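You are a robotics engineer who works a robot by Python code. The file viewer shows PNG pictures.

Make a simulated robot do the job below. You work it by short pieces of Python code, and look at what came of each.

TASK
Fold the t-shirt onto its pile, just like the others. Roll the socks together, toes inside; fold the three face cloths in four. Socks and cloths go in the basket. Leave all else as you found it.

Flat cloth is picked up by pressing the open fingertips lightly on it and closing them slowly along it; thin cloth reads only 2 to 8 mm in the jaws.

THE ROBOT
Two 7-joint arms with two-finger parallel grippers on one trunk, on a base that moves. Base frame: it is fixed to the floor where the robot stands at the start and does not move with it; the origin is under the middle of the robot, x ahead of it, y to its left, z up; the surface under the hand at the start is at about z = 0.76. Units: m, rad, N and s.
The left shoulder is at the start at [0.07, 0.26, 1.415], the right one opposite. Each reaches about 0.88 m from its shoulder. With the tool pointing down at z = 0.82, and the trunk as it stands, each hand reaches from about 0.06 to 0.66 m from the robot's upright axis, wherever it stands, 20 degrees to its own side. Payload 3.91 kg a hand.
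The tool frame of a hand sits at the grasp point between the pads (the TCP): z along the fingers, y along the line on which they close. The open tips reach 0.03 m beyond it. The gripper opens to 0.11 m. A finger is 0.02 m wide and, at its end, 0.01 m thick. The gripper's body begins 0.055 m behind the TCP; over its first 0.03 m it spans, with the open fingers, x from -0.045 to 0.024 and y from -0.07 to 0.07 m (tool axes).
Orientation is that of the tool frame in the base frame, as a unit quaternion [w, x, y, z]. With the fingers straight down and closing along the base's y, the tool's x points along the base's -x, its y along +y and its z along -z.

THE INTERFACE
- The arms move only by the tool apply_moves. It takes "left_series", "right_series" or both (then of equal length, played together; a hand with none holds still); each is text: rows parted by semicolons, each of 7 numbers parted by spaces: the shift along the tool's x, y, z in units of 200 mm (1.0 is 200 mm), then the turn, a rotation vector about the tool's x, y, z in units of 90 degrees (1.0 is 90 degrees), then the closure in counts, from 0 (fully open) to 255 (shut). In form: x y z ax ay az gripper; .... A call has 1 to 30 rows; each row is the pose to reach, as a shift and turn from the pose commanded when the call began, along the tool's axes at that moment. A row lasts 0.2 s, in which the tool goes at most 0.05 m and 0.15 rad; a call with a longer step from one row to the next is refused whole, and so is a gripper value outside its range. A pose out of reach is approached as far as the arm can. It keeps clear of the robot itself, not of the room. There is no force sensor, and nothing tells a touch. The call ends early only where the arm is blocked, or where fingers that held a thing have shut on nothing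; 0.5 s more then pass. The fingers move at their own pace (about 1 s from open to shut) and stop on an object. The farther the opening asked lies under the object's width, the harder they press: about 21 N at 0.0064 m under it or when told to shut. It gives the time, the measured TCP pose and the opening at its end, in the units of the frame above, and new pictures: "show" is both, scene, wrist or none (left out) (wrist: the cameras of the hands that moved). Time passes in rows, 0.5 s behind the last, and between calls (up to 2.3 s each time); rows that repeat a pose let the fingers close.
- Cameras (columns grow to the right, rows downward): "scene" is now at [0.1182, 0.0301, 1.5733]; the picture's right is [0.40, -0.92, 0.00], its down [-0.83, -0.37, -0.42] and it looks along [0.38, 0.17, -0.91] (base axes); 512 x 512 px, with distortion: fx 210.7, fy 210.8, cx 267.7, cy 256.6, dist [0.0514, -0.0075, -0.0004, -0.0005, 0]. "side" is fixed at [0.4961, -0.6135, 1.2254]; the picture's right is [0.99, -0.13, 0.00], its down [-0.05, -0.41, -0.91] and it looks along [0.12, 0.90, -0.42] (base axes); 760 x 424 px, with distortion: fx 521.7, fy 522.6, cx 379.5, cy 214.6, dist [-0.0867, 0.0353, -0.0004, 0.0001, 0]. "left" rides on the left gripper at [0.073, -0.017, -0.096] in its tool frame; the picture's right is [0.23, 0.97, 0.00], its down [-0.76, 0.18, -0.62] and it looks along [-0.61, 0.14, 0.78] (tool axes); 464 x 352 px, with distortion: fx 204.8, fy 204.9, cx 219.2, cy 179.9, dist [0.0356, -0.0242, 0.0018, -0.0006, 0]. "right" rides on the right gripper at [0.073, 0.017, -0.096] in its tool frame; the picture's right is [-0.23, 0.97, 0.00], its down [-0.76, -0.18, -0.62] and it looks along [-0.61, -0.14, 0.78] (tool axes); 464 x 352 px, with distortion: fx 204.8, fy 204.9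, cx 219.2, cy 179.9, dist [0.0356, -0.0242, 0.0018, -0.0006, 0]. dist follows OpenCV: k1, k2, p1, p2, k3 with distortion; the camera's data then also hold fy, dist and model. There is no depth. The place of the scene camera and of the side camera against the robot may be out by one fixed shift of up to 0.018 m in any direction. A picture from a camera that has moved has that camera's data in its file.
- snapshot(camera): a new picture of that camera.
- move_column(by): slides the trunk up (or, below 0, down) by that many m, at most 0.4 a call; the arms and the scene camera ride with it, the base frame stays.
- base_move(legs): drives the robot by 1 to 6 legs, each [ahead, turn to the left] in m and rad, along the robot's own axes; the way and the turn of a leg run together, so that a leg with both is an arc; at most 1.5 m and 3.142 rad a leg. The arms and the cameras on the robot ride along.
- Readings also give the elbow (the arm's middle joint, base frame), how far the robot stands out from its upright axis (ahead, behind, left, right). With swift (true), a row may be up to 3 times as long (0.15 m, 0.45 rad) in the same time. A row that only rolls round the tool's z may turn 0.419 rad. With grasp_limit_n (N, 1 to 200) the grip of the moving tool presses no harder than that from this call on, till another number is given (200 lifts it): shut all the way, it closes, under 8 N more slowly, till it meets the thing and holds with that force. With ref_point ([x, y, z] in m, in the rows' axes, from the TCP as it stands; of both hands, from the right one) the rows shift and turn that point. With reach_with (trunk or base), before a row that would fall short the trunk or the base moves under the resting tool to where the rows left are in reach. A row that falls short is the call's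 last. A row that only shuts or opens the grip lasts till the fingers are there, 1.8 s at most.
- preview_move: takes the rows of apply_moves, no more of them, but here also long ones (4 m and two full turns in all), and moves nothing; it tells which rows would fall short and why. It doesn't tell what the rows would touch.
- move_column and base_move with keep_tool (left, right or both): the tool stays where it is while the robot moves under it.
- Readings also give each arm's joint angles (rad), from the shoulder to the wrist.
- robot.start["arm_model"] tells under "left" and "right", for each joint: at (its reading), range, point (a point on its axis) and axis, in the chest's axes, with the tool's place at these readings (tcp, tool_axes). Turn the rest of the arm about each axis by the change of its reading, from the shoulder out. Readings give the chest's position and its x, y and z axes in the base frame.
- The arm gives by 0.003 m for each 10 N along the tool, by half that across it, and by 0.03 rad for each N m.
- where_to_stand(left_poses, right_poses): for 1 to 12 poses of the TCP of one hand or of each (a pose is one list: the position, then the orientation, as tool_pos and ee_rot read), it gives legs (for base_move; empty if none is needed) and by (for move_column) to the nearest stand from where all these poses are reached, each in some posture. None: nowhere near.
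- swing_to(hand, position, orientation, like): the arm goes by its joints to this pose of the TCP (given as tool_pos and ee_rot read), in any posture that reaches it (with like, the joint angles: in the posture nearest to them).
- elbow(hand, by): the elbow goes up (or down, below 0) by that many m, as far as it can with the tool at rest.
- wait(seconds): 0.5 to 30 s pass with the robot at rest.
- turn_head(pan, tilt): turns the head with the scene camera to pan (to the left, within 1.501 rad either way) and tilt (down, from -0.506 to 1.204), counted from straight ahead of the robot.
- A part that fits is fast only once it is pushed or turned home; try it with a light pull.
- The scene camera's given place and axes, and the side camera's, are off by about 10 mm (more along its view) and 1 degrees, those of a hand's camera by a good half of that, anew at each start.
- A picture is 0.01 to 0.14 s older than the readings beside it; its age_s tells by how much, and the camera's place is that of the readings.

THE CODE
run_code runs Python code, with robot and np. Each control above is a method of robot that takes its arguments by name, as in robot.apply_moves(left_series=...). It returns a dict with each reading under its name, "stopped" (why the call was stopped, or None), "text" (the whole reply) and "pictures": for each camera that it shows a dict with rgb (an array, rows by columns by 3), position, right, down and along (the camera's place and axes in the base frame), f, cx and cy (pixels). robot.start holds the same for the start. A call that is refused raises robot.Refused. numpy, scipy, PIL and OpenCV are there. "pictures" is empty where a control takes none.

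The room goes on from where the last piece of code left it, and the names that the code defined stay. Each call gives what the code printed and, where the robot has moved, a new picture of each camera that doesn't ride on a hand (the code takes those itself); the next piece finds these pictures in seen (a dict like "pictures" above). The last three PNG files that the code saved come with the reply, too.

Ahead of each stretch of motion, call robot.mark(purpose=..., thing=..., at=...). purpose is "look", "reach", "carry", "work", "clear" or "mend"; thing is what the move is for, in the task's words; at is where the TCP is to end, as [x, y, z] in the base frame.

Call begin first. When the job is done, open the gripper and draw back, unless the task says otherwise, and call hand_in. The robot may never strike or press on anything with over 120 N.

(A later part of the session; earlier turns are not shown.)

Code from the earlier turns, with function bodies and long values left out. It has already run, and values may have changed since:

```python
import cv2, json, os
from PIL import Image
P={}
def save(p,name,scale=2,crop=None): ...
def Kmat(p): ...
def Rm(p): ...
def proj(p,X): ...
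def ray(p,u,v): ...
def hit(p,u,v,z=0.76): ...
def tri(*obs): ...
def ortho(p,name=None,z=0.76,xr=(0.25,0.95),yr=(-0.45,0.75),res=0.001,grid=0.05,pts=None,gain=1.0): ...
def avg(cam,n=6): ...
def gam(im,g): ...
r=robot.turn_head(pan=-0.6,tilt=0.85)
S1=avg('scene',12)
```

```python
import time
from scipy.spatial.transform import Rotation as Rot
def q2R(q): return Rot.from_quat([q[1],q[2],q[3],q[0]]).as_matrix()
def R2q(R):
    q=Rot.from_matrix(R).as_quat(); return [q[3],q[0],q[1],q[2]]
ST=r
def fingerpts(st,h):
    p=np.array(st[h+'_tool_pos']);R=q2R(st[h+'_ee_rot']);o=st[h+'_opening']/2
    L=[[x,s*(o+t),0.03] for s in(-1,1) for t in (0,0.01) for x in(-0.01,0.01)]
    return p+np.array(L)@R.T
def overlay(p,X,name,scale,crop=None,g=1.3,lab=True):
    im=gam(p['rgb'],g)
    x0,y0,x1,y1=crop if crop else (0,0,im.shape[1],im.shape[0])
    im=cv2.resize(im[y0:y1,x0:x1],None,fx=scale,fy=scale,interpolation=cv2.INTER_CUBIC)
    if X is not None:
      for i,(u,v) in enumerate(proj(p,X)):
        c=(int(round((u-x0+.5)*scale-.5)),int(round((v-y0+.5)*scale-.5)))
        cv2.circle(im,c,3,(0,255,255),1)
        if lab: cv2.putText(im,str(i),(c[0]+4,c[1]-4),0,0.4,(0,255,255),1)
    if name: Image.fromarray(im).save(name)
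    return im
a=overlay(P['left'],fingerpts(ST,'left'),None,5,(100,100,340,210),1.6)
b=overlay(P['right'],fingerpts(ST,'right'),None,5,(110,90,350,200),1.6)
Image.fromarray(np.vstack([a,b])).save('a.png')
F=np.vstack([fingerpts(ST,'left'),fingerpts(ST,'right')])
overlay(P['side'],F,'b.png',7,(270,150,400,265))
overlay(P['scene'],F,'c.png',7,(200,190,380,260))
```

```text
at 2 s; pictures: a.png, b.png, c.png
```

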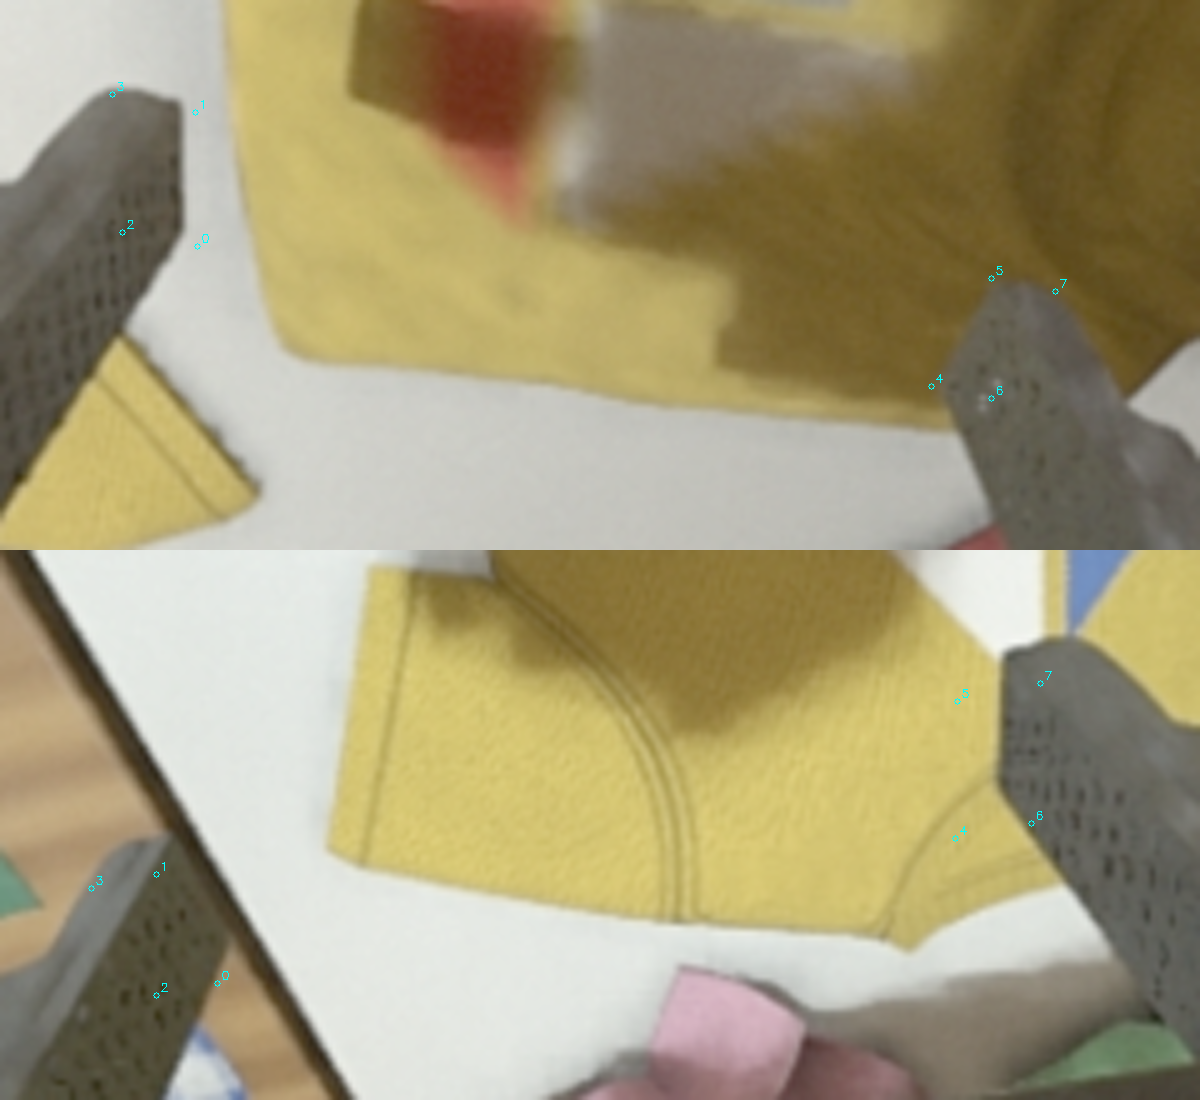

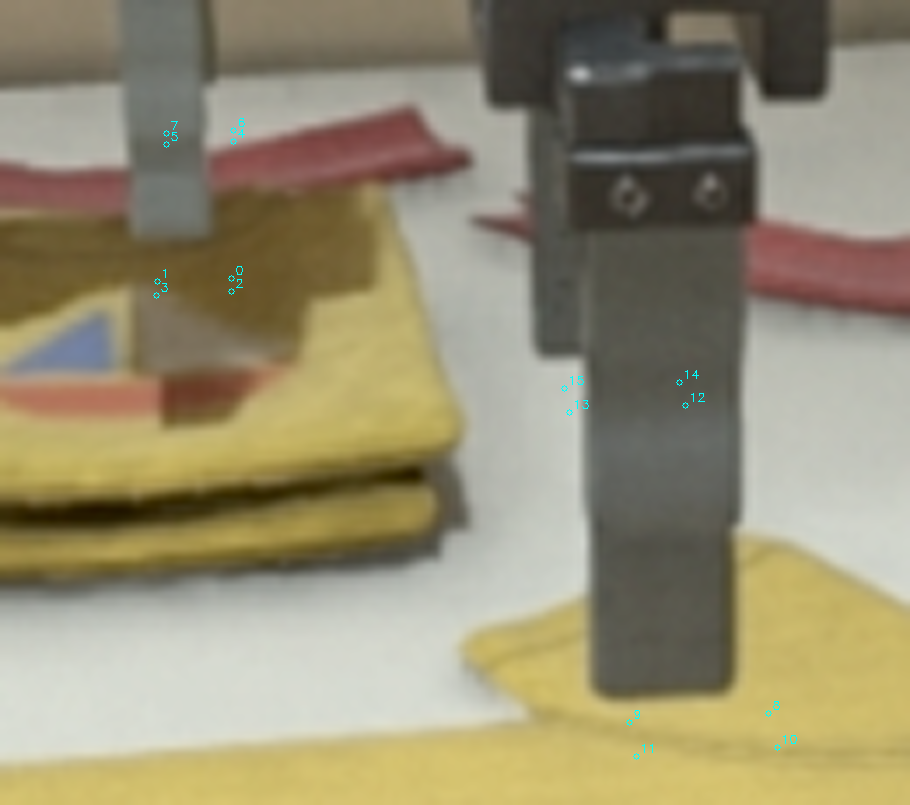

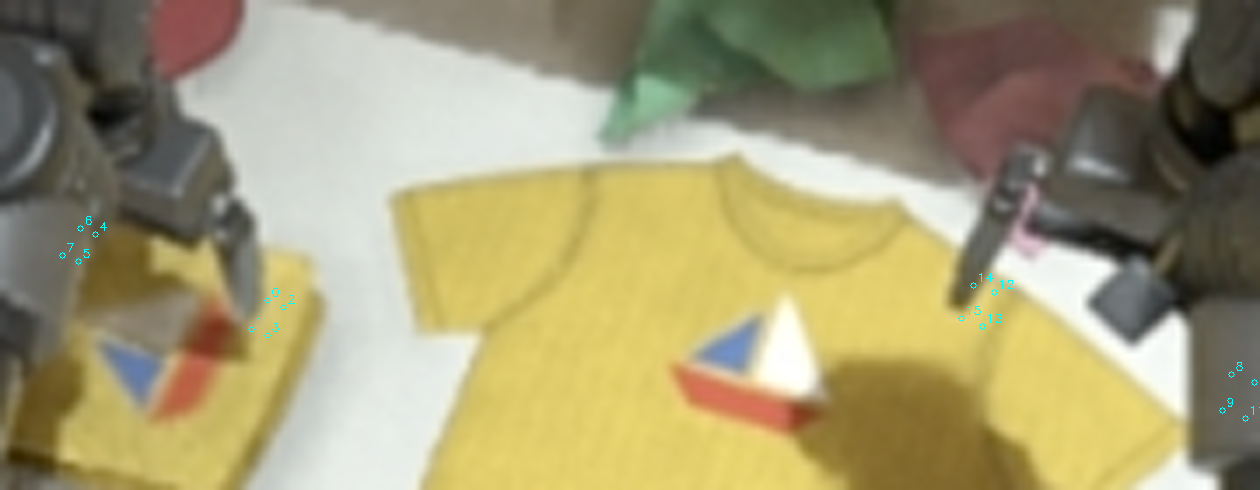

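```python
kw=dict(xr=(0.26,0.78),yr=(-0.22,0.36),res=0.0006,grid=0)
ortho(P['scene'],'a.png',**kw)
ortho(P['side'],'b.png',**kw)
ortho(P['right'],'c.png',gain=1.3,**kw)
```

```text
at 2 s; pictures: a.png, b.png, c.png
```

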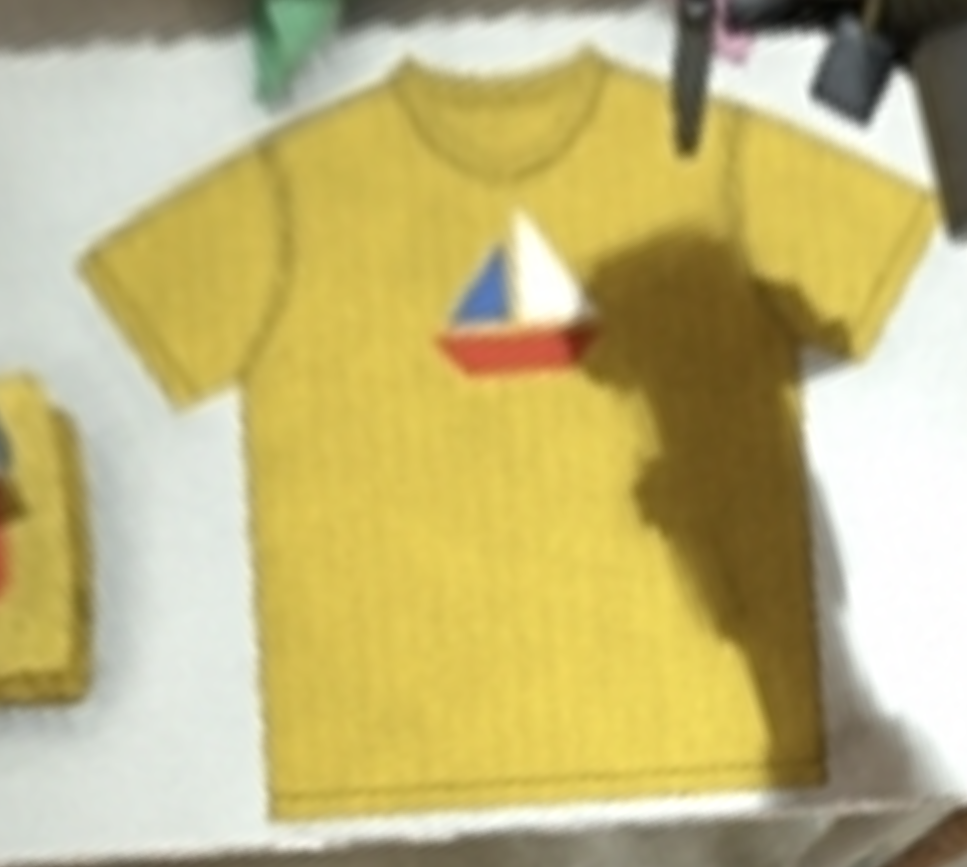

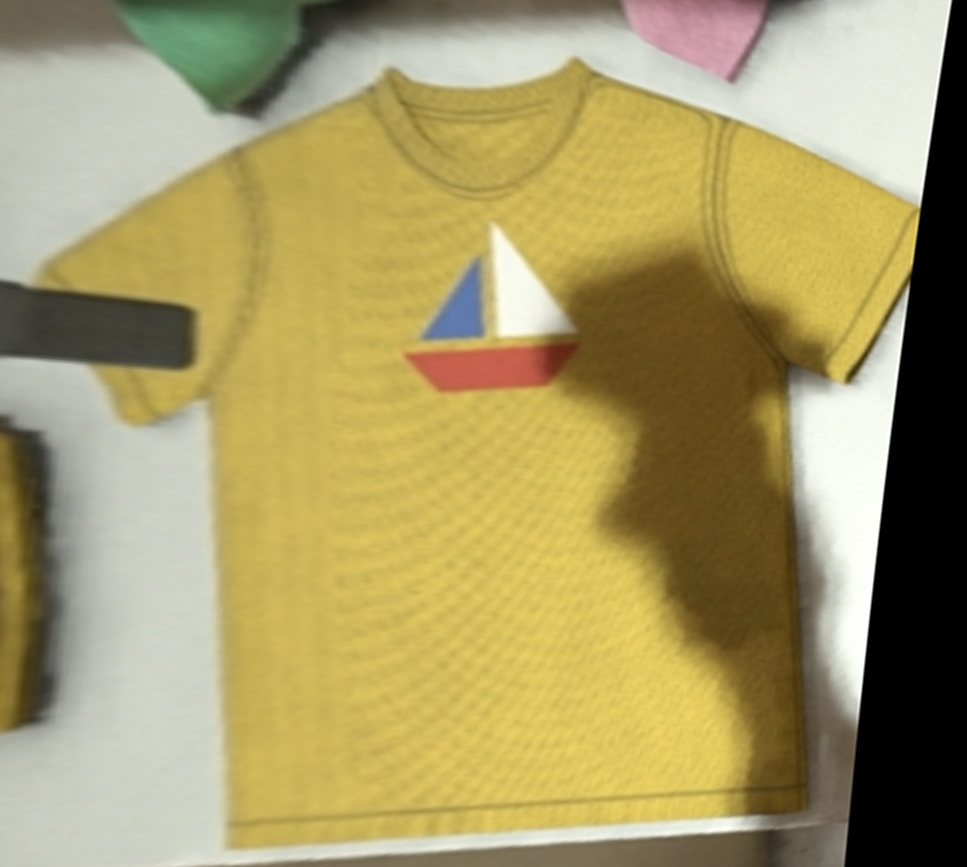

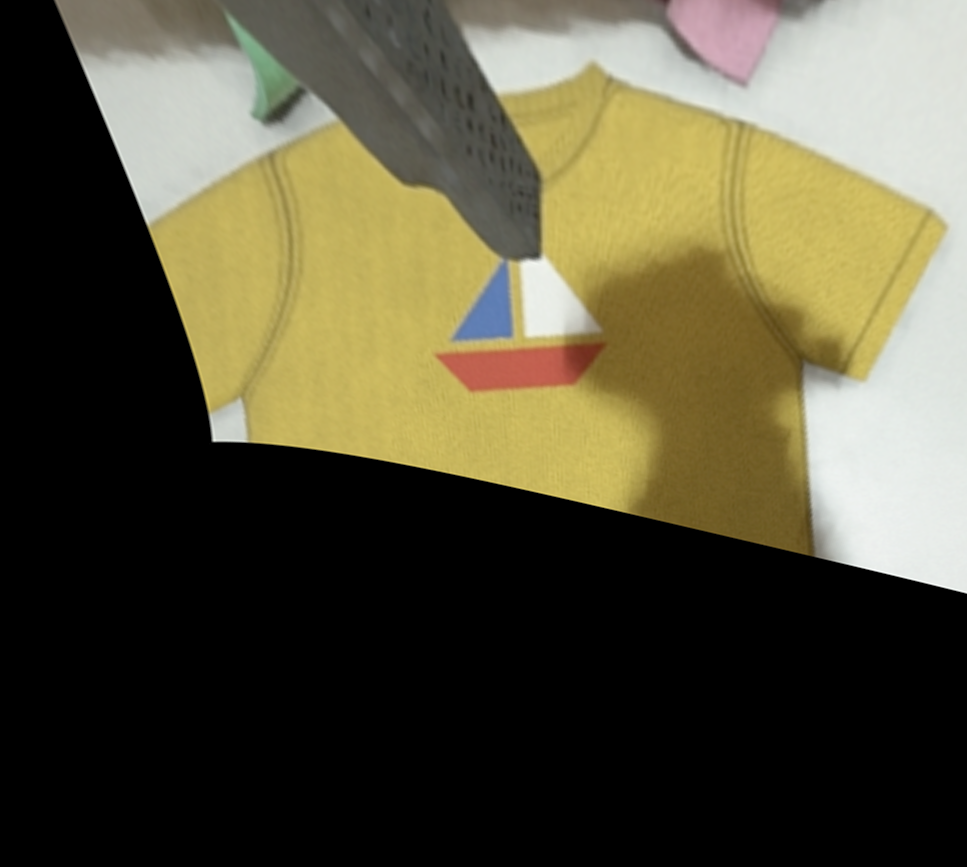

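```python
ortho(S1,'a.png',**kw)
kw2=dict(xr=(0.24,0.86),yr=(0.18,0.78),res=0.0006,grid=0)
ortho(P['left'],'b.png',gain=1.3,**kw2)
ortho(P['scene'],'c.png',gain=1.3,**kw2)
```

```text
at 2 s; pictures: a.png, b.png, c.png
```

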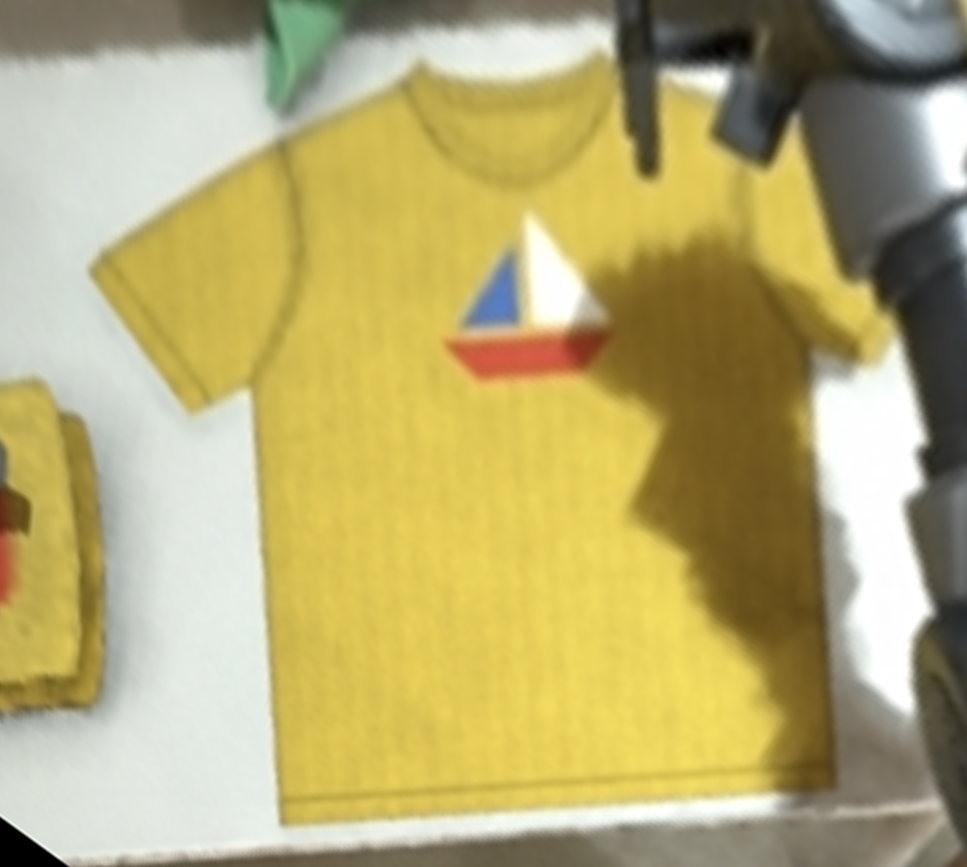

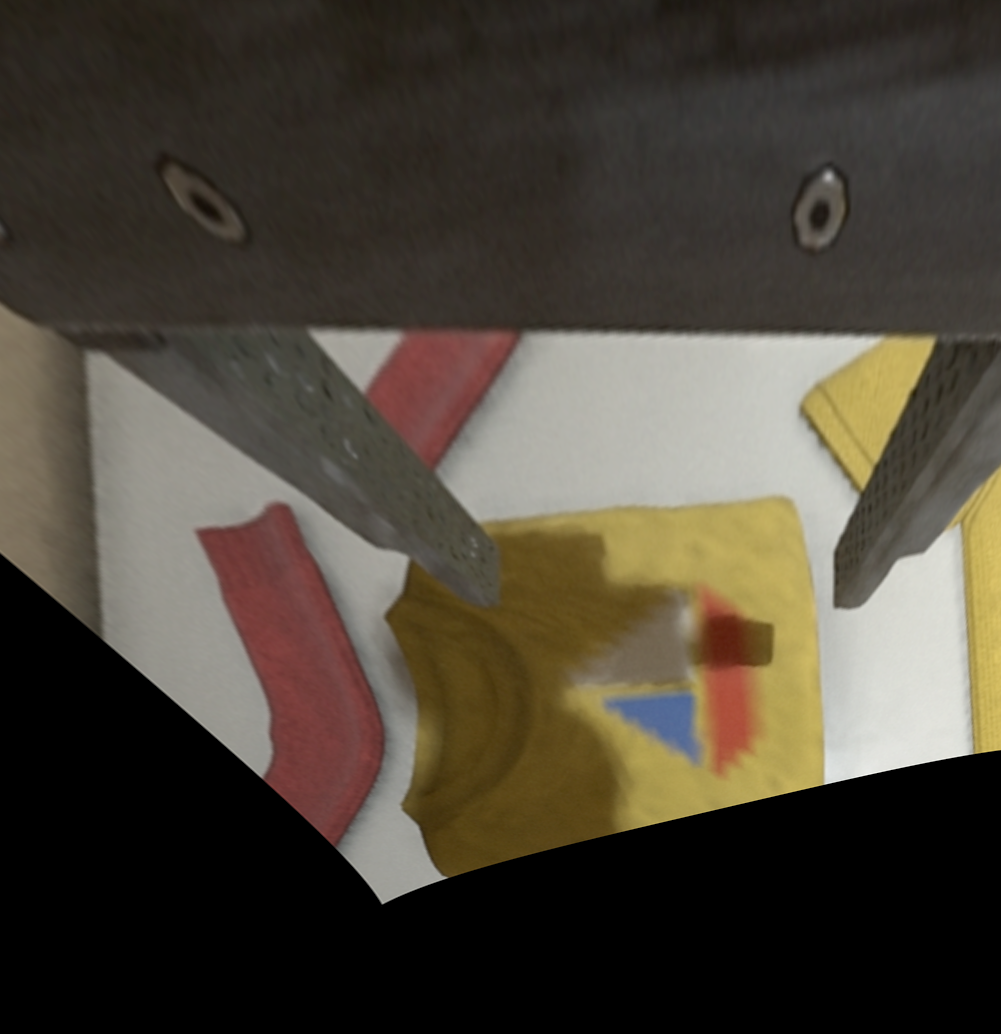

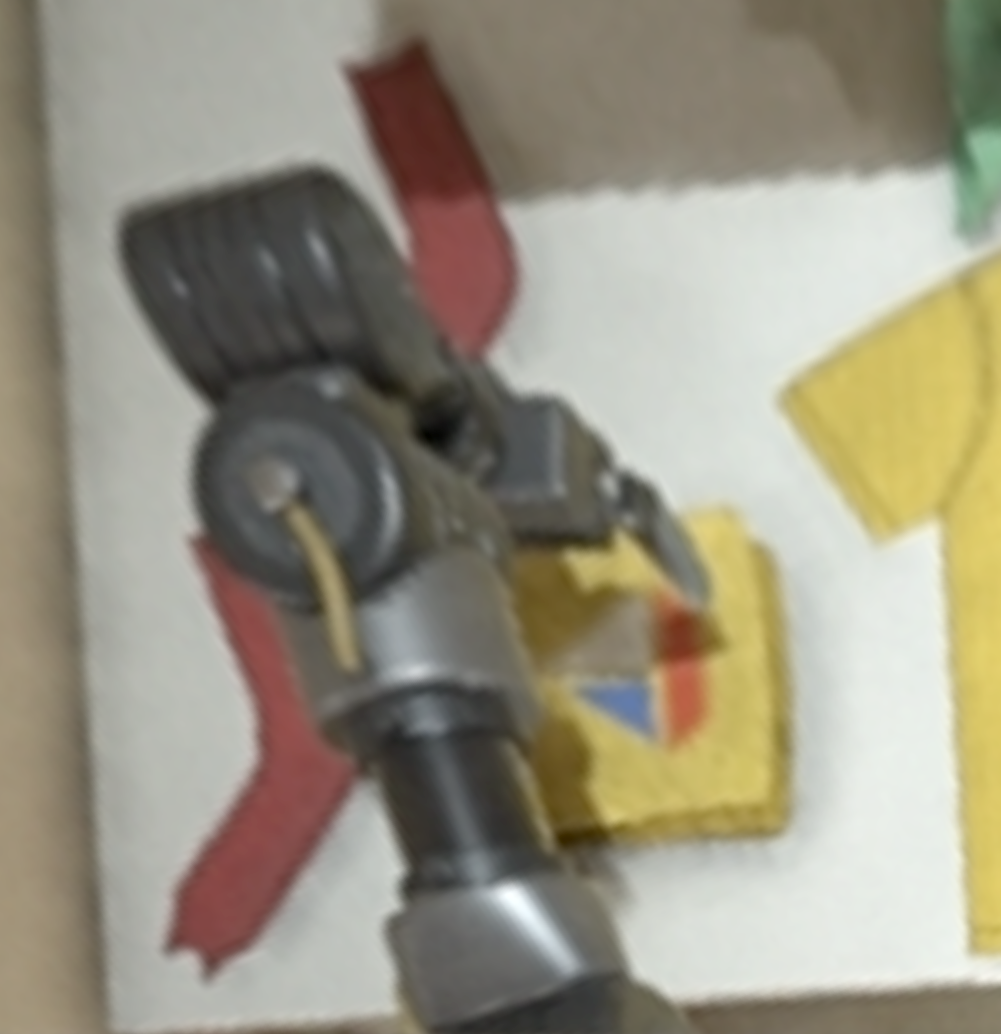

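```python
from scipy.optimize import least_squares
def o2px(p,c,r,xr,yr,res,z=0.76): return proj(p,[xr[1]-r*res,yr[1]-c*res,z])[0]
IM={'sc0':P['scene'],'sc1':S1,'side':P['side'],'left':P['left'],'right':P['right']}
CAM={'sc0':'scene','sc1':'scene','side':'side','left':'left','right':'right'}
A={'sc0':dict(hemL=(272,820),hemR=(827,785),pitL=(243,383),pitR=(802,345),slL1=(78,266),slL2=(180,409),slR2=(860,360),colL=(407,57),colR=(590,44),sail=(518,207),bL=(437,340),bR=(602,328),bbL=(471,376),bbR=(574,370),blueL=(451,324),blueR=(510,321),shL=(262,142),shR=(740,105),grn=(264,106),pnk=(746,62)),
'side':dict(hemL=(228,850),hemR=(807,810),pitL=(209,398),pitR=(788,365),slL2=(133,428),slR2=(847,383),colL=(388,67),colR=(577,58),sail=(492,222),bL=(403,354),bR=(579,345),bbL=(441,393),bbR=(547,386),blueL=(420,340),blueR=(484,337),shL=(233,152),shR=(722,118),grn=(218,112),pnk=(733,82)),
'right':dict(pitL=(243,398),pitR=(803,361),slR2=(865,380),slR1=(947,227),colR=(594,62),bL=(435,354),bR=(606,344),bbL=(472,392),bbR=(575,385),blueL=(451,341),blueR=(513,338),shL=(269,155),shR=(741,122),grn=(262,123),pnk=(748,85)),
'sc1':dict(hemL=(281,826),hemR=(836,788),pitL=(254,387),slL1=(90,270),slL2=(193,414),colL=(420,61),colR=(601,49),sail=(528,211),bL=(445,342),bR=(612,331),bbL=(481,380),bbR=(584,373),blueL=(461,327),blueR=(521,324),shL=(276,144),grn=(277,113))}
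obs=[]
for k,d in A.items():
    for n,(c,r_) in d.items(): obs.append((k,n,o2px(IM[k],c,r_,kw['xr'],kw['yr'],kw['res'])))
B={'left':dict(slL1=(800,407),pitL=(963,522),s1a=(195,530),pblue1=(604,701),pblue2=(700,766),pblue3=(695,692),pc=(790,497)),
   'sc0':dict(s1a=(191,541),pblue1=(578,688),pblue2=(657,741),pblue3=(653,680),pc=(732,508),s2a=(345,66),s2b=(420,39))}
for k,d in B.items():
    for n,(c,r_) in d.items(): obs.append((k,n,o2px(IM[k],c,r_,kw2['xr'],kw2['yr'],kw2['res'])))
def zp(c,r_,x0,y0,s): return np.array([x0+(c+.5)/s-.5,y0+(r_+.5)/s-.5])
obs+= [('side','pblue1',zp(352,222,190,140,4)*0+zp(385,205,190,140,4)),('side','pblue2',zp(318,255,190,140,4)),('side','pblue3',zp(386,253,190,140,4)),
       ('side','s2a',zp(1017,138,190,140,4)),('side','s2b',zp(1063,172,190,140,4)),('side','s1a',zp(558,101,190,140,4)),
       ('side','shelfFR',zp(490,332,380,0,3)),('side','shelfFL',zp(76,116,380,0,3)),('sc0','shelfFL',zp(80,407,215,50,5)),('sc1','shelfFR',zp(490,585,0,0,2.5)),
       ('sc1','shelfBR',zp(413,494,0,0,2.5)),('sc0','shelfBR',zp(1021,324,215,50,5)),
       ('side','tabBL',zp(1105,54,190,140,4)),('sc0','tabBL',zp(285,324,110,40,3)),('side','tabFL',zp(106,104,190,140,4))]
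# finger observations (known 3D points)
FL=fingerpts(ST,'left');FR=fingerpts(ST,'right')
fob=[('left',FL[1],zp(181,101,100,100,5)),('left',FL[0],zp(184,233,100,100,5)),('left',FL[5],zp(1001,283,100,100,5)),('left',FL[4],zp(943,380,100,100,5)),
 ('right',FR[5],zp(1003,652-550,110,90,5)),('right',FR[4],zp(998,785-550,110,90,5)),('right',FR[1],zp(168,836-550,110,90,5)),('right',FR[0],zp(230,940-550,110,90,5)),
 ('side',FL[3],zp(133,238,270,150,7)),('side',FL[2],zp(211,235,270,150,7)),('side',FR[3],zp(592,699,270,150,7)),('side',FR[2],zp(735,693,270,150,7)),('side',FR[7],zp(536,356,270,150,7)),
 ('sc0',(FR[5]+FR[7])/2,zp(958,307,200,190,7)),('sc1',(FR[5]+FR[7])/2,o2px(S1,647,178,kw['xr'],kw['yr'],kw['res']))]
names=sorted({n for k,n,u in obs if sum(1 for o in obs if o[1]==n)>1})
flat=['hemL','hemR','pitL','pitR','sail','bL','bR','bbL','bbR','blueL','blueR','shL','shR']
cams=['scene','side','left','right']
def corr(p,e):
    q=dict(p);R=Rm(p)
    q['position']=p['position']+R.T@e[:3]
    R2=Rot.from_rotvec(e[3:]).as_matrix()@R
    q['right'],q['down'],q['along']=R2; return q
X0=np.array([tri(*[(IM[k],*u) for k,n,u in obs if n==m])[0] if m not in flat else hit(*[(IM[k],*u) for k,n,u in obs if n==m][0]) for m in names])
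def res(v):
    E=dict(zip(cams,v[:24].reshape(4,6)));zt=v[24];X=v[25:].reshape(-1,3)
    C={k:corr(IM[k],E[CAM[k]]) for k in IM};out=[]
    for k,n,u in obs:
        if n in names: out+=list((proj(C[k],X[names.index(n)])[0]-u)/(0.5 if n in flat else 0.9))
    for k,x,u in fob: out+=list((proj(C[k],x)[0]-u)/(1.5 if k in('left','right') else 0.9))
    for n in flat: out.append((X[names.index(n),2]-zt)/0.0007)
    for c in cams:
        s=(0.012,0.015) if c in('scene','side') else (0.005,0.009)
        out+=list(E[c][:3]/s[0])+list(E[c][3:]/s[1])
    return np.array(out)
sol=least_squares(res,np.r_[np.zeros(24),0.76,X0.ravel()],loss='soft_l1',x_scale=0.01)
E=dict(zip(cams,sol.x[:24].reshape(4,6)));ZT=sol.x[24];LM=dict(zip(names,sol.x[25:].reshape(-1,3)))
np.set_printoptions(precision=4,suppress=True,linewidth=160)
print(E,ZT,np.sqrt(np.mean(sol.fun**2)), np.sqrt(np.linalg.inv(sol.jac.T@sol.jac)[24,24]))
for n in names: print(n,LM[n])
for k,x,u in fob: print(k,proj(corr(IM[k],E[CAM[k]]),x)[0]-u)
```

```text
{'scene': array([ 0.0046, -0.0011,  0.002 ,  0.0069, -0.0011, -0.009 ]), 'side': array([ 0.0054,  0.0012,  0.0013,  0.0127, -0.0007,  0.0035]), 'left': array([ 0.0002,  0.0005,  0.0041, -0.0007,  0.0004,  0.0005]), 'right': array([-0.0029,  0.0058,  0.0038, -0.005 ,  0.0055,  0.0004])} 0.7620446649892929 0.5118139112201018 0.001066922941169399
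bL [0.5713 0.0915 0.7622]
bR [ 0.577  -0.0096  0.7622]
bbL [0.5487 0.0699 0.7622]
bbR [0.5527 0.0086 0.7622]
blueL [0.5793 0.0821 0.7622]
blueR [0.5812 0.0455 0.7621]
colL [0.7403 0.1055 0.7594]
colR [ 0.7467 -0.003   0.7591]
grn [0.7081 0.191  0.7654]
hemL [0.2829 0.1912 0.762 ]
hemR [ 0.3041 -0.1408  0.7618]
pblue1 [0.4314 0.4049 0.8023]
pblue2 [0.4006 0.3591 0.7967]
pblue3 [0.4373 0.3617 0.7951]
pc [0.5298 0.3155 0.8012]
pitL [0.5458 0.206  0.7619]
pitR [ 0.5661 -0.128   0.7616]
pnk [ 0.7324 -0.0952  0.7604]
s1a [0.5343 0.6441 0.7706]
s2a [0.8107 0.5544 0.7667]
s2b [0.8296 0.5132 0.7601]
sail [0.6486 0.041  0.7622]
shL [0.6894 0.1899 0.762 ]
shR [ 0.7099 -0.091   0.762 ]
shelfBR [ 1.0006 -0.148   1.0956]
shelfFL [0.6789 0.3985 1.1059]
shelfFR [ 0.7115 -0.1637  1.1068]
slL1 [0.6141 0.302  0.762 ]
slL2 [0.5281 0.2414 0.7646]
slR2 [ 0.5551 -0.164   0.7625]
tabBL [0.9229 0.7484 0.7519]
left [-0.0095 -0.379 ]
left [0.113  1.1449]
left [ 0.0607 -2.2717]
left [-0.7123  0.6906]
right [-0.6325 -0.502 ]
right [-0.6408  1.9239]
right [ 1.0975 -0.4322]
right [0.8634 1.7823]
side [-0.0225  0.5161]
side [-0.3966  0.4492]
side [0.3015 0.2613]
side [ 0.0143 -0.0768]
side [-0.8345 -3.1988]
sc0 [0.3409 0.3255]
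sc1 [ 0.0985 -0.5418]
at 2 s; pictures: none, as the robot has not moved
```

```python
def C(p,cam): return corr(p,E[cam])
def snap(cam,n=3): return C(avg(cam,n),cam)
Pc={c:C(P[c],c) for c in P}; S1c=C(S1,'scene')
k3=dict(z=0.798,xr=(0.28,0.60),yr=(0.25,0.58),res=0.0006,grid=0.05,gain=1.3)
a=ortho(Pc['left'],**k3);b=ortho(Pc['side'],**k3);c=ortho(Pc['scene'],**k3);d=ortho(S1c,**k3)
Image.fromarray(np.vstack([np.hstack([a,b]),np.hstack([c,d])])).save('a.png')
ortho(Pc['right'],'b.png',xr=(0.5,0.95),yr=(-0.6,0.1),res=0.001)
AM=robot.start['arm_model']
def fk(h,q):
    m=AM[h];R=np.eye(3);t=np.zeros(3);pts=[];axs=[]
    for i in range(7):
        a=np.array(m['axis'][i]);a/=np.linalg.norm(a);p=np.array(m['point'][i])
        pts.append(R@p+t);axs.append(R@a)
        Ri=Rot.from_rotvec(a*(q[i]-m['at'][i])).as_matrix()
        t=R@(p-Ri@p)+t;R=R@Ri
    return R@np.array(m['tcp'])+t,R@np.array(m['tool_axes']).T,np.array(pts),np.array(axs)
def Rz(a): return Rot.from_rotvec([0,0,a]).as_matrix()
def Ry(a): return Rot.from_rotvec([0,a,0]).as_matrix()
def Rx(a): return Rot.from_rotvec([a,0,0]).as_matrix()
R0=np.diag([-1.,1,-1]); D=np.pi/180
def ik(h,p,R,stand,q0):
    # stand=(x,y,heading,chest z)
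    Rb=Rz(stand[2]);o=np.array([stand[0],stand[1],stand[3]])
    pc=Rb.T@(np.array(p)-o);Rc=Rb.T@R;rg=np.array(AM[h]['range']);q=np.array(q0,float)
    for it in range(80):
        t,Rt,pts,axs=fk(h,q)
        e=np.r_[pc-t,0.3*Rot.from_matrix(Rc@Rt.T).as_rotvec()]
        if np.linalg.norm(e)<1e-4: break
        J=np.vstack([np.cross(axs,t-pts).T,0.3*axs.T])
        for k in range(3):
            dq=J.T@np.linalg.solve(J@J.T+1e-4*np.eye(6),e)
            lim=((q<=rg[:,0]+0.021)&(dq<0))|((q>=rg[:,1]-0.021)&(dq>0))
            if not lim.any(): break
            J[:,lim]=0
        dq*=min(1,0.3/max(np.abs(dq).max(),1e-9))
        q=np.clip(q+dq,rg[:,0]+0.02,rg[:,1]-0.02)
    return q,np.linalg.norm(e),pts@Rb.T+o
print(robot.preview_move(left_series="0.5 -1.0 0.4 0 0 0 150"))
```

```text
{'stopped': None, 'text': 'every row is in reach', 'every row is in reach': '', 'pictures': {}}
at 2 s; pictures: scene, side, a.png, b.png
```

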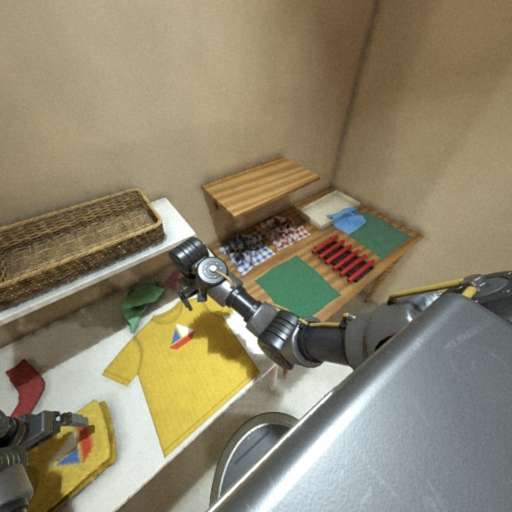

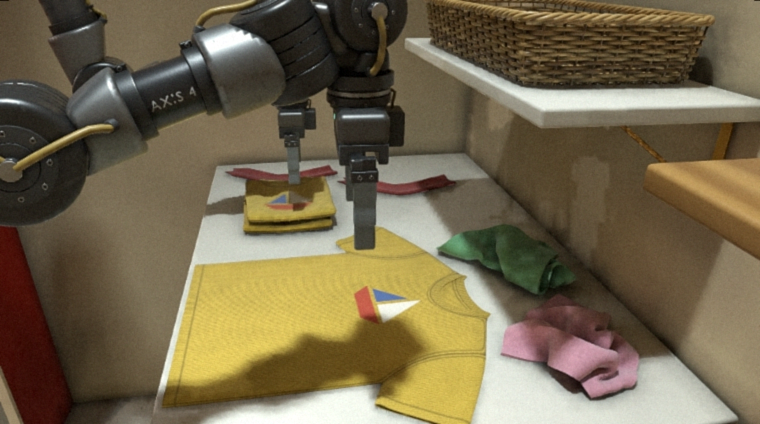

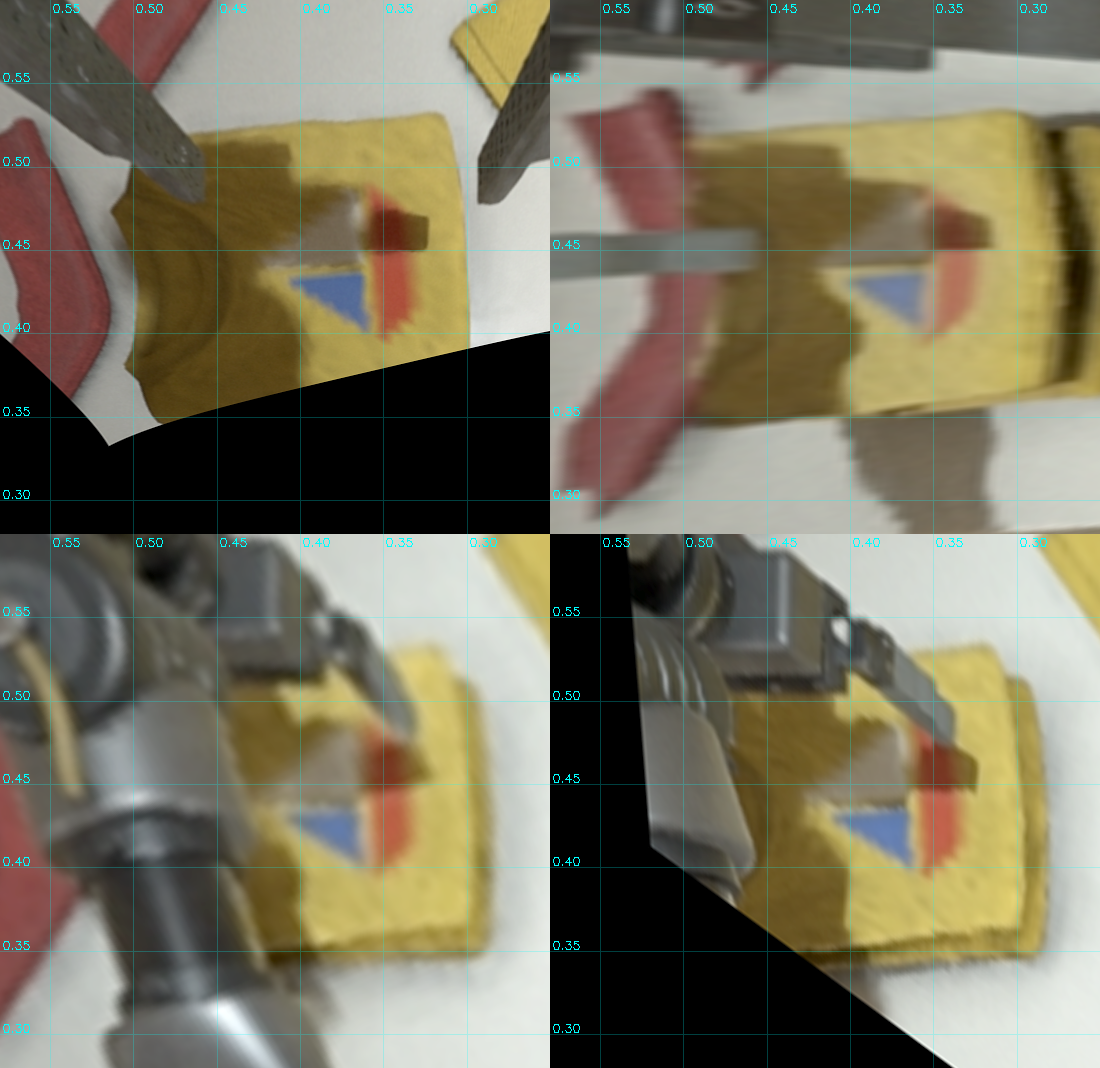

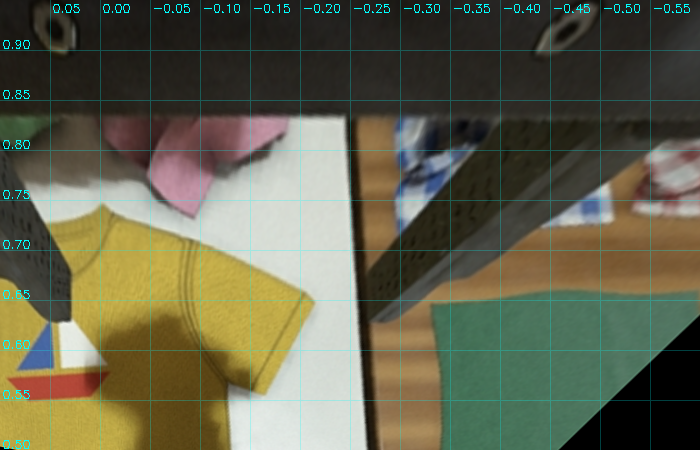

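```python
from scipy.interpolate import PchipInterpolator, CubicSpline
def ori(yaw,tilt=0,side=0):
    # yaw about z (deg); tilt: fingers lean toward the hand's own 'ahead' (-tool x); side: fingers lean toward the tool's +y
    return Rz(yaw*D)@Ry(-tilt*D)@Rx(side*D)@R0
def tipTCP(tip,R): return np.array(tip,float)-R[:,2]*0.03
H=np.array([0.2935,0.0252]);a0=3.5*D;eu=np.array([np.cos(a0),np.sin(a0)]);ev=np.array([-np.sin(a0),np.cos(a0)])
gR=H+0.405*eu+0.088*ev; gL=H+0.014*eu+0.088*ev
print(gR,gL)
def pose(p,R): return list(map(float,p))+list(map(float,R2q(R)))
keyR=[(tipTCP([*gR,0.76],ori(3.5,15)),ori(3.5,15)),(tipTCP([0.65,-0.14,1.10],ori(-86,15,45)),ori(-86,15,45)),(tipTCP([0.33,-0.14,0.77],ori(-86,10,35)),ori(-86,10,35))]
keyL=[(tipTCP([*gL,0.76],ori(3.5,0)),ori(3.5,0)),(tipTCP([0.63,0.25,1.10],ori(-86,0,45)),ori(-86,0,45)),(tipTCP([0.31,0.25,0.77],ori(-86,0,35)),ori(-86,0,35))]
print([k[1][:,2] for k in keyR])
print(robot.where_to_stand(left_poses=[pose(*k) for k in keyL],right_poses=[pose(*k) for k in keyR])['text'])
for stand in [(0,0,0,1.2),(0.06,0.01,15*D,1.27),(0.08,0.015,20*D,1.3),(0.1,0.0,0,1.25),(0.06,0.015,25*D,1.3)]:
    print(stand)
    for h,ks in(('left',keyL),('right',keyR)):
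        q=ST[h+'_joint angles']
        for p,R in ks:
            q,e,pts=ik(h,p,R,stand,q);print('  ',h,np.round(q,2),round(e,4),'elbow',np.round(pts[3],2),'wrist',np.round(pts[5],2))
```

```text
[0.6924 0.1378] [0.3021 0.1139]
[array([ 0.2583,  0.0158, -0.9659]), array([ 0.7182, -0.1332, -0.683 ]), array([ 0.5821, -0.1019, -0.8067])]
legs: [[0.0, 1.107], [0.1677, 0.0], [0.0, -0.845]]
by: -0.1
(0, 0, 0, 1.2)
   left [-0.14  0.09 -0.55  2.26 -0.   -1.99  0.62] 0.0435 elbow [0.04 0.28 0.82] wrist [0.28 0.13 0.95]
   left [ 0.75 -0.01 -0.01  2.06 -0.14 -1.99 -1.38] 0.0288 elbow [0.35 0.3  0.95] wrist [0.48 0.24 1.23]
   left [-0.57 -0.38  0.17  2.49  0.01 -1.26 -1.94] 0.0107 elbow [-0.1   0.12  0.89] wrist [0.19 0.24 0.94]
   right [ 0.91 -0.38 -0.32  0.63 -0.4  -1.46  0.96] 0.0965 elbow [ 0.39 -0.11  1.06] wrist [0.62 0.07 0.98]
   right [ 0.95  0.14 -0.64  1.9   0.2  -1.99  1.77] 0.0206 elbow [ 0.38 -0.27  0.98] wrist [ 0.5  -0.12  1.23]
   right [-0.23 -0.06 -0.25  2.42 -1.45 -1.9   2.98] 0.0061 elbow [ 0.01 -0.23  0.83] wrist [ 0.2  -0.12  0.95]
(0.06, 0.01, 0.2617993877991494, 1.27)
   left [-0.16 -0.03 -0.66  2.05 -0.32 -1.97  0.75] 0.0 elbow [0.03 0.24 0.89] wrist [0.3  0.11 0.98]
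   left [ 0.67 -0.08 -0.41  2.04  0.03 -1.93 -1.34] 0.0 elbow [0.32 0.3  0.99] wrist [0.47 0.24 1.26]
   left [ 0.43  0.59 -1.39  2.29 -1.45 -1.62  1.13] 0.0 elbow [0.15 0.49 0.97] wrist [0.18 0.24 0.95]
   right [ 0.64 -0.2  -0.5   0.95  0.13 -1.4   0.61] 0.0 elbow [ 0.41 -0.07  0.99] wrist [0.64 0.13 0.97]
   right [ 1.81  0.68 -2.45  2.48  1.45 -1.99  2.23] 0.0296 elbow [ 0.55 -0.36  1.32] wrist [ 0.48 -0.13  1.23]
   right [ 0.91  0.35 -2.55  2.2   1.09 -1.87  2.98] 0.0951 elbow [ 0.48 -0.26  1.03] wrist [ 0.29 -0.09  0.94]
(0.08, 0.015, 0.3490658503988659, 1.3)
   left [-0.14  0.   -0.77  1.96 -0.33 -1.87  0.79] 0.0 elbow [0.03 0.25 0.92] wrist [0.3  0.11 0.98]
   left [ 0.61 -0.12 -0.49  2.02 -0.01 -1.84 -1.29] 0.0 elbow [0.3  0.31 1.01] wrist [0.47 0.24 1.26]
   left [ 0.74  0.41 -1.92  2.16 -1.44 -1.62  1.52] 0.0 elbow [0.23 0.48 1.03] wrist [0.18 0.24 0.95]
   right [ 0.52 -0.1  -0.49  1.1   0.15 -1.42  0.63] 0.0 elbow [ 0.42 -0.08  0.99] wrist [0.64 0.13 0.97]
   right [ 1.79  0.74 -2.55  2.49  1.43 -1.99  2.31] 0.0235 elbow [ 0.59 -0.33  1.34] wrist [ 0.51 -0.11  1.24]
   right [ 0.77  0.38 -2.55  2.08  1.17 -1.8   2.98] 0.108 elbow [ 0.49 -0.24  1.03] wrist [ 0.3  -0.08  0.93]
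(0.1, 0.0, 0, 1.25)
   left [-0.42  0.01 -0.45  2.33 -0.43 -1.98  0.88] 0.0 elbow [0.04 0.25 0.89] wrist [0.3  0.11 0.98]
   left [ 0.52 -0.38  0.38  2.43 -0.6  -1.99 -1.47] 0.0415 elbow [0.37 0.13 0.96] wrist [0.47 0.24 1.22]
   left [-0.92 -0.38  0.3   2.45 -0.39 -0.86 -1.6 ] 0.0 elbow [-0.09  0.13  1.01] wrist [0.18 0.24 0.95]
   right [ 0.88 -0.38 -0.81  0.6  -0.69 -1.2   1.47] 0.014 elbow [ 0.43 -0.1   1.03] wrist [0.63 0.12 0.97]
   right [ 0.7   0.22 -0.66  2.24 -0.   -1.99  2.01] 0.0502 elbow [ 0.43 -0.32  0.98] wrist [ 0.5  -0.13  1.21]
   right [-0.43 -0.01 -0.27  2.49 -1.45 -1.87  2.98] 0.0581 elbow [ 0.04 -0.25  0.89] wrist [ 0.24 -0.13  0.99]
(0.06, 0.015, 0.4363323129985824, 1.3)
   left [-0.07 -0.05 -0.8   1.86 -0.31 -1.87  0.72] 0.0 elbow [0.03 0.24 0.92] wrist [0.3  0.11 0.98]
   left [ 0.62 -0.29 -0.37  1.85 -0.39 -1.76 -1.13] 0.0 elbow [0.28 0.27 1.03] wrist [0.47 0.24 1.26]
   left [ 1.07  0.1  -2.36  2.1  -1.26 -1.44  1.81] 0.0 elbow [0.3  0.43 1.1 ] wrist [0.18 0.24 0.95]
   right [ 0.51 -0.04 -0.4   1.14  0.16 -1.44  0.6 ] 0.0 elbow [ 0.41 -0.08  0.98] wrist [0.64 0.13 0.97]
   right [ 1.8   0.88 -2.55  2.49  1.43 -1.99  2.26] 0.0234 elbow [ 0.58 -0.34  1.33] wrist [ 0.51 -0.11  1.24]
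   right [ 0.76  0.45 -2.55  2.08  1.23 -1.76  2.98] 0.1089 elbow [ 0.5  -0.23  1.03] wrist [ 0.3  -0.08  0.92]
at 2 s; pictures: scene, side
```

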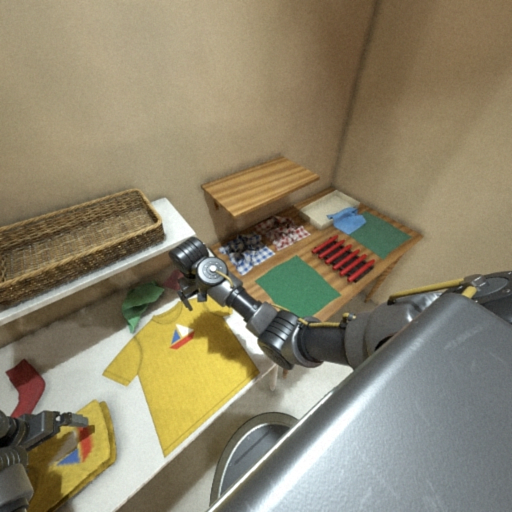

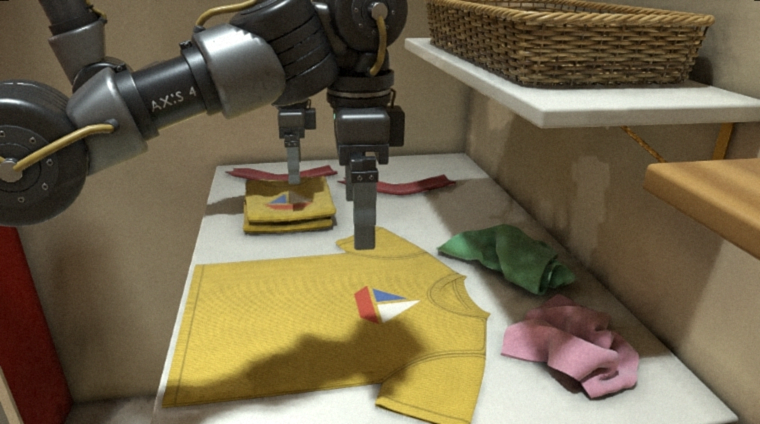

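```python
robot.mark(purpose="look",thing="the t-shirt",at=[0.5444,-0.0994,1.0025])
r=robot.turn_head(pan=0.9,tilt=0.75)
S2=snap('scene',4)
save(gam(S2['rgb'],1.3),'a.png',2)
for u,v in [(18,230),(70,424),(72,400)]:
    d=ray(Pc['side'],u,v);o=Pc['side']['position']
    print([np.round(o+d*(y-o[1])/d[1],3) for y in (0.3,0.5,0.72)])
```

```text
[array([-0.06 ,  0.3  ,  0.794]), array([-0.183,  0.5  ,  0.699]), array([-0.319,  0.72 ,  0.596])]
[array([-0.092,  0.3  ,  0.299]), array([-0.222,  0.5  ,  0.096]), array([-0.364,  0.72 , -0.126])]
[array([-0.068,  0.3  ,  0.371]), array([-0.193,  0.5  ,  0.184]), array([-0.33 ,  0.72 , -0.022])]
at 4 s; pictures: scene, side, a.png
```

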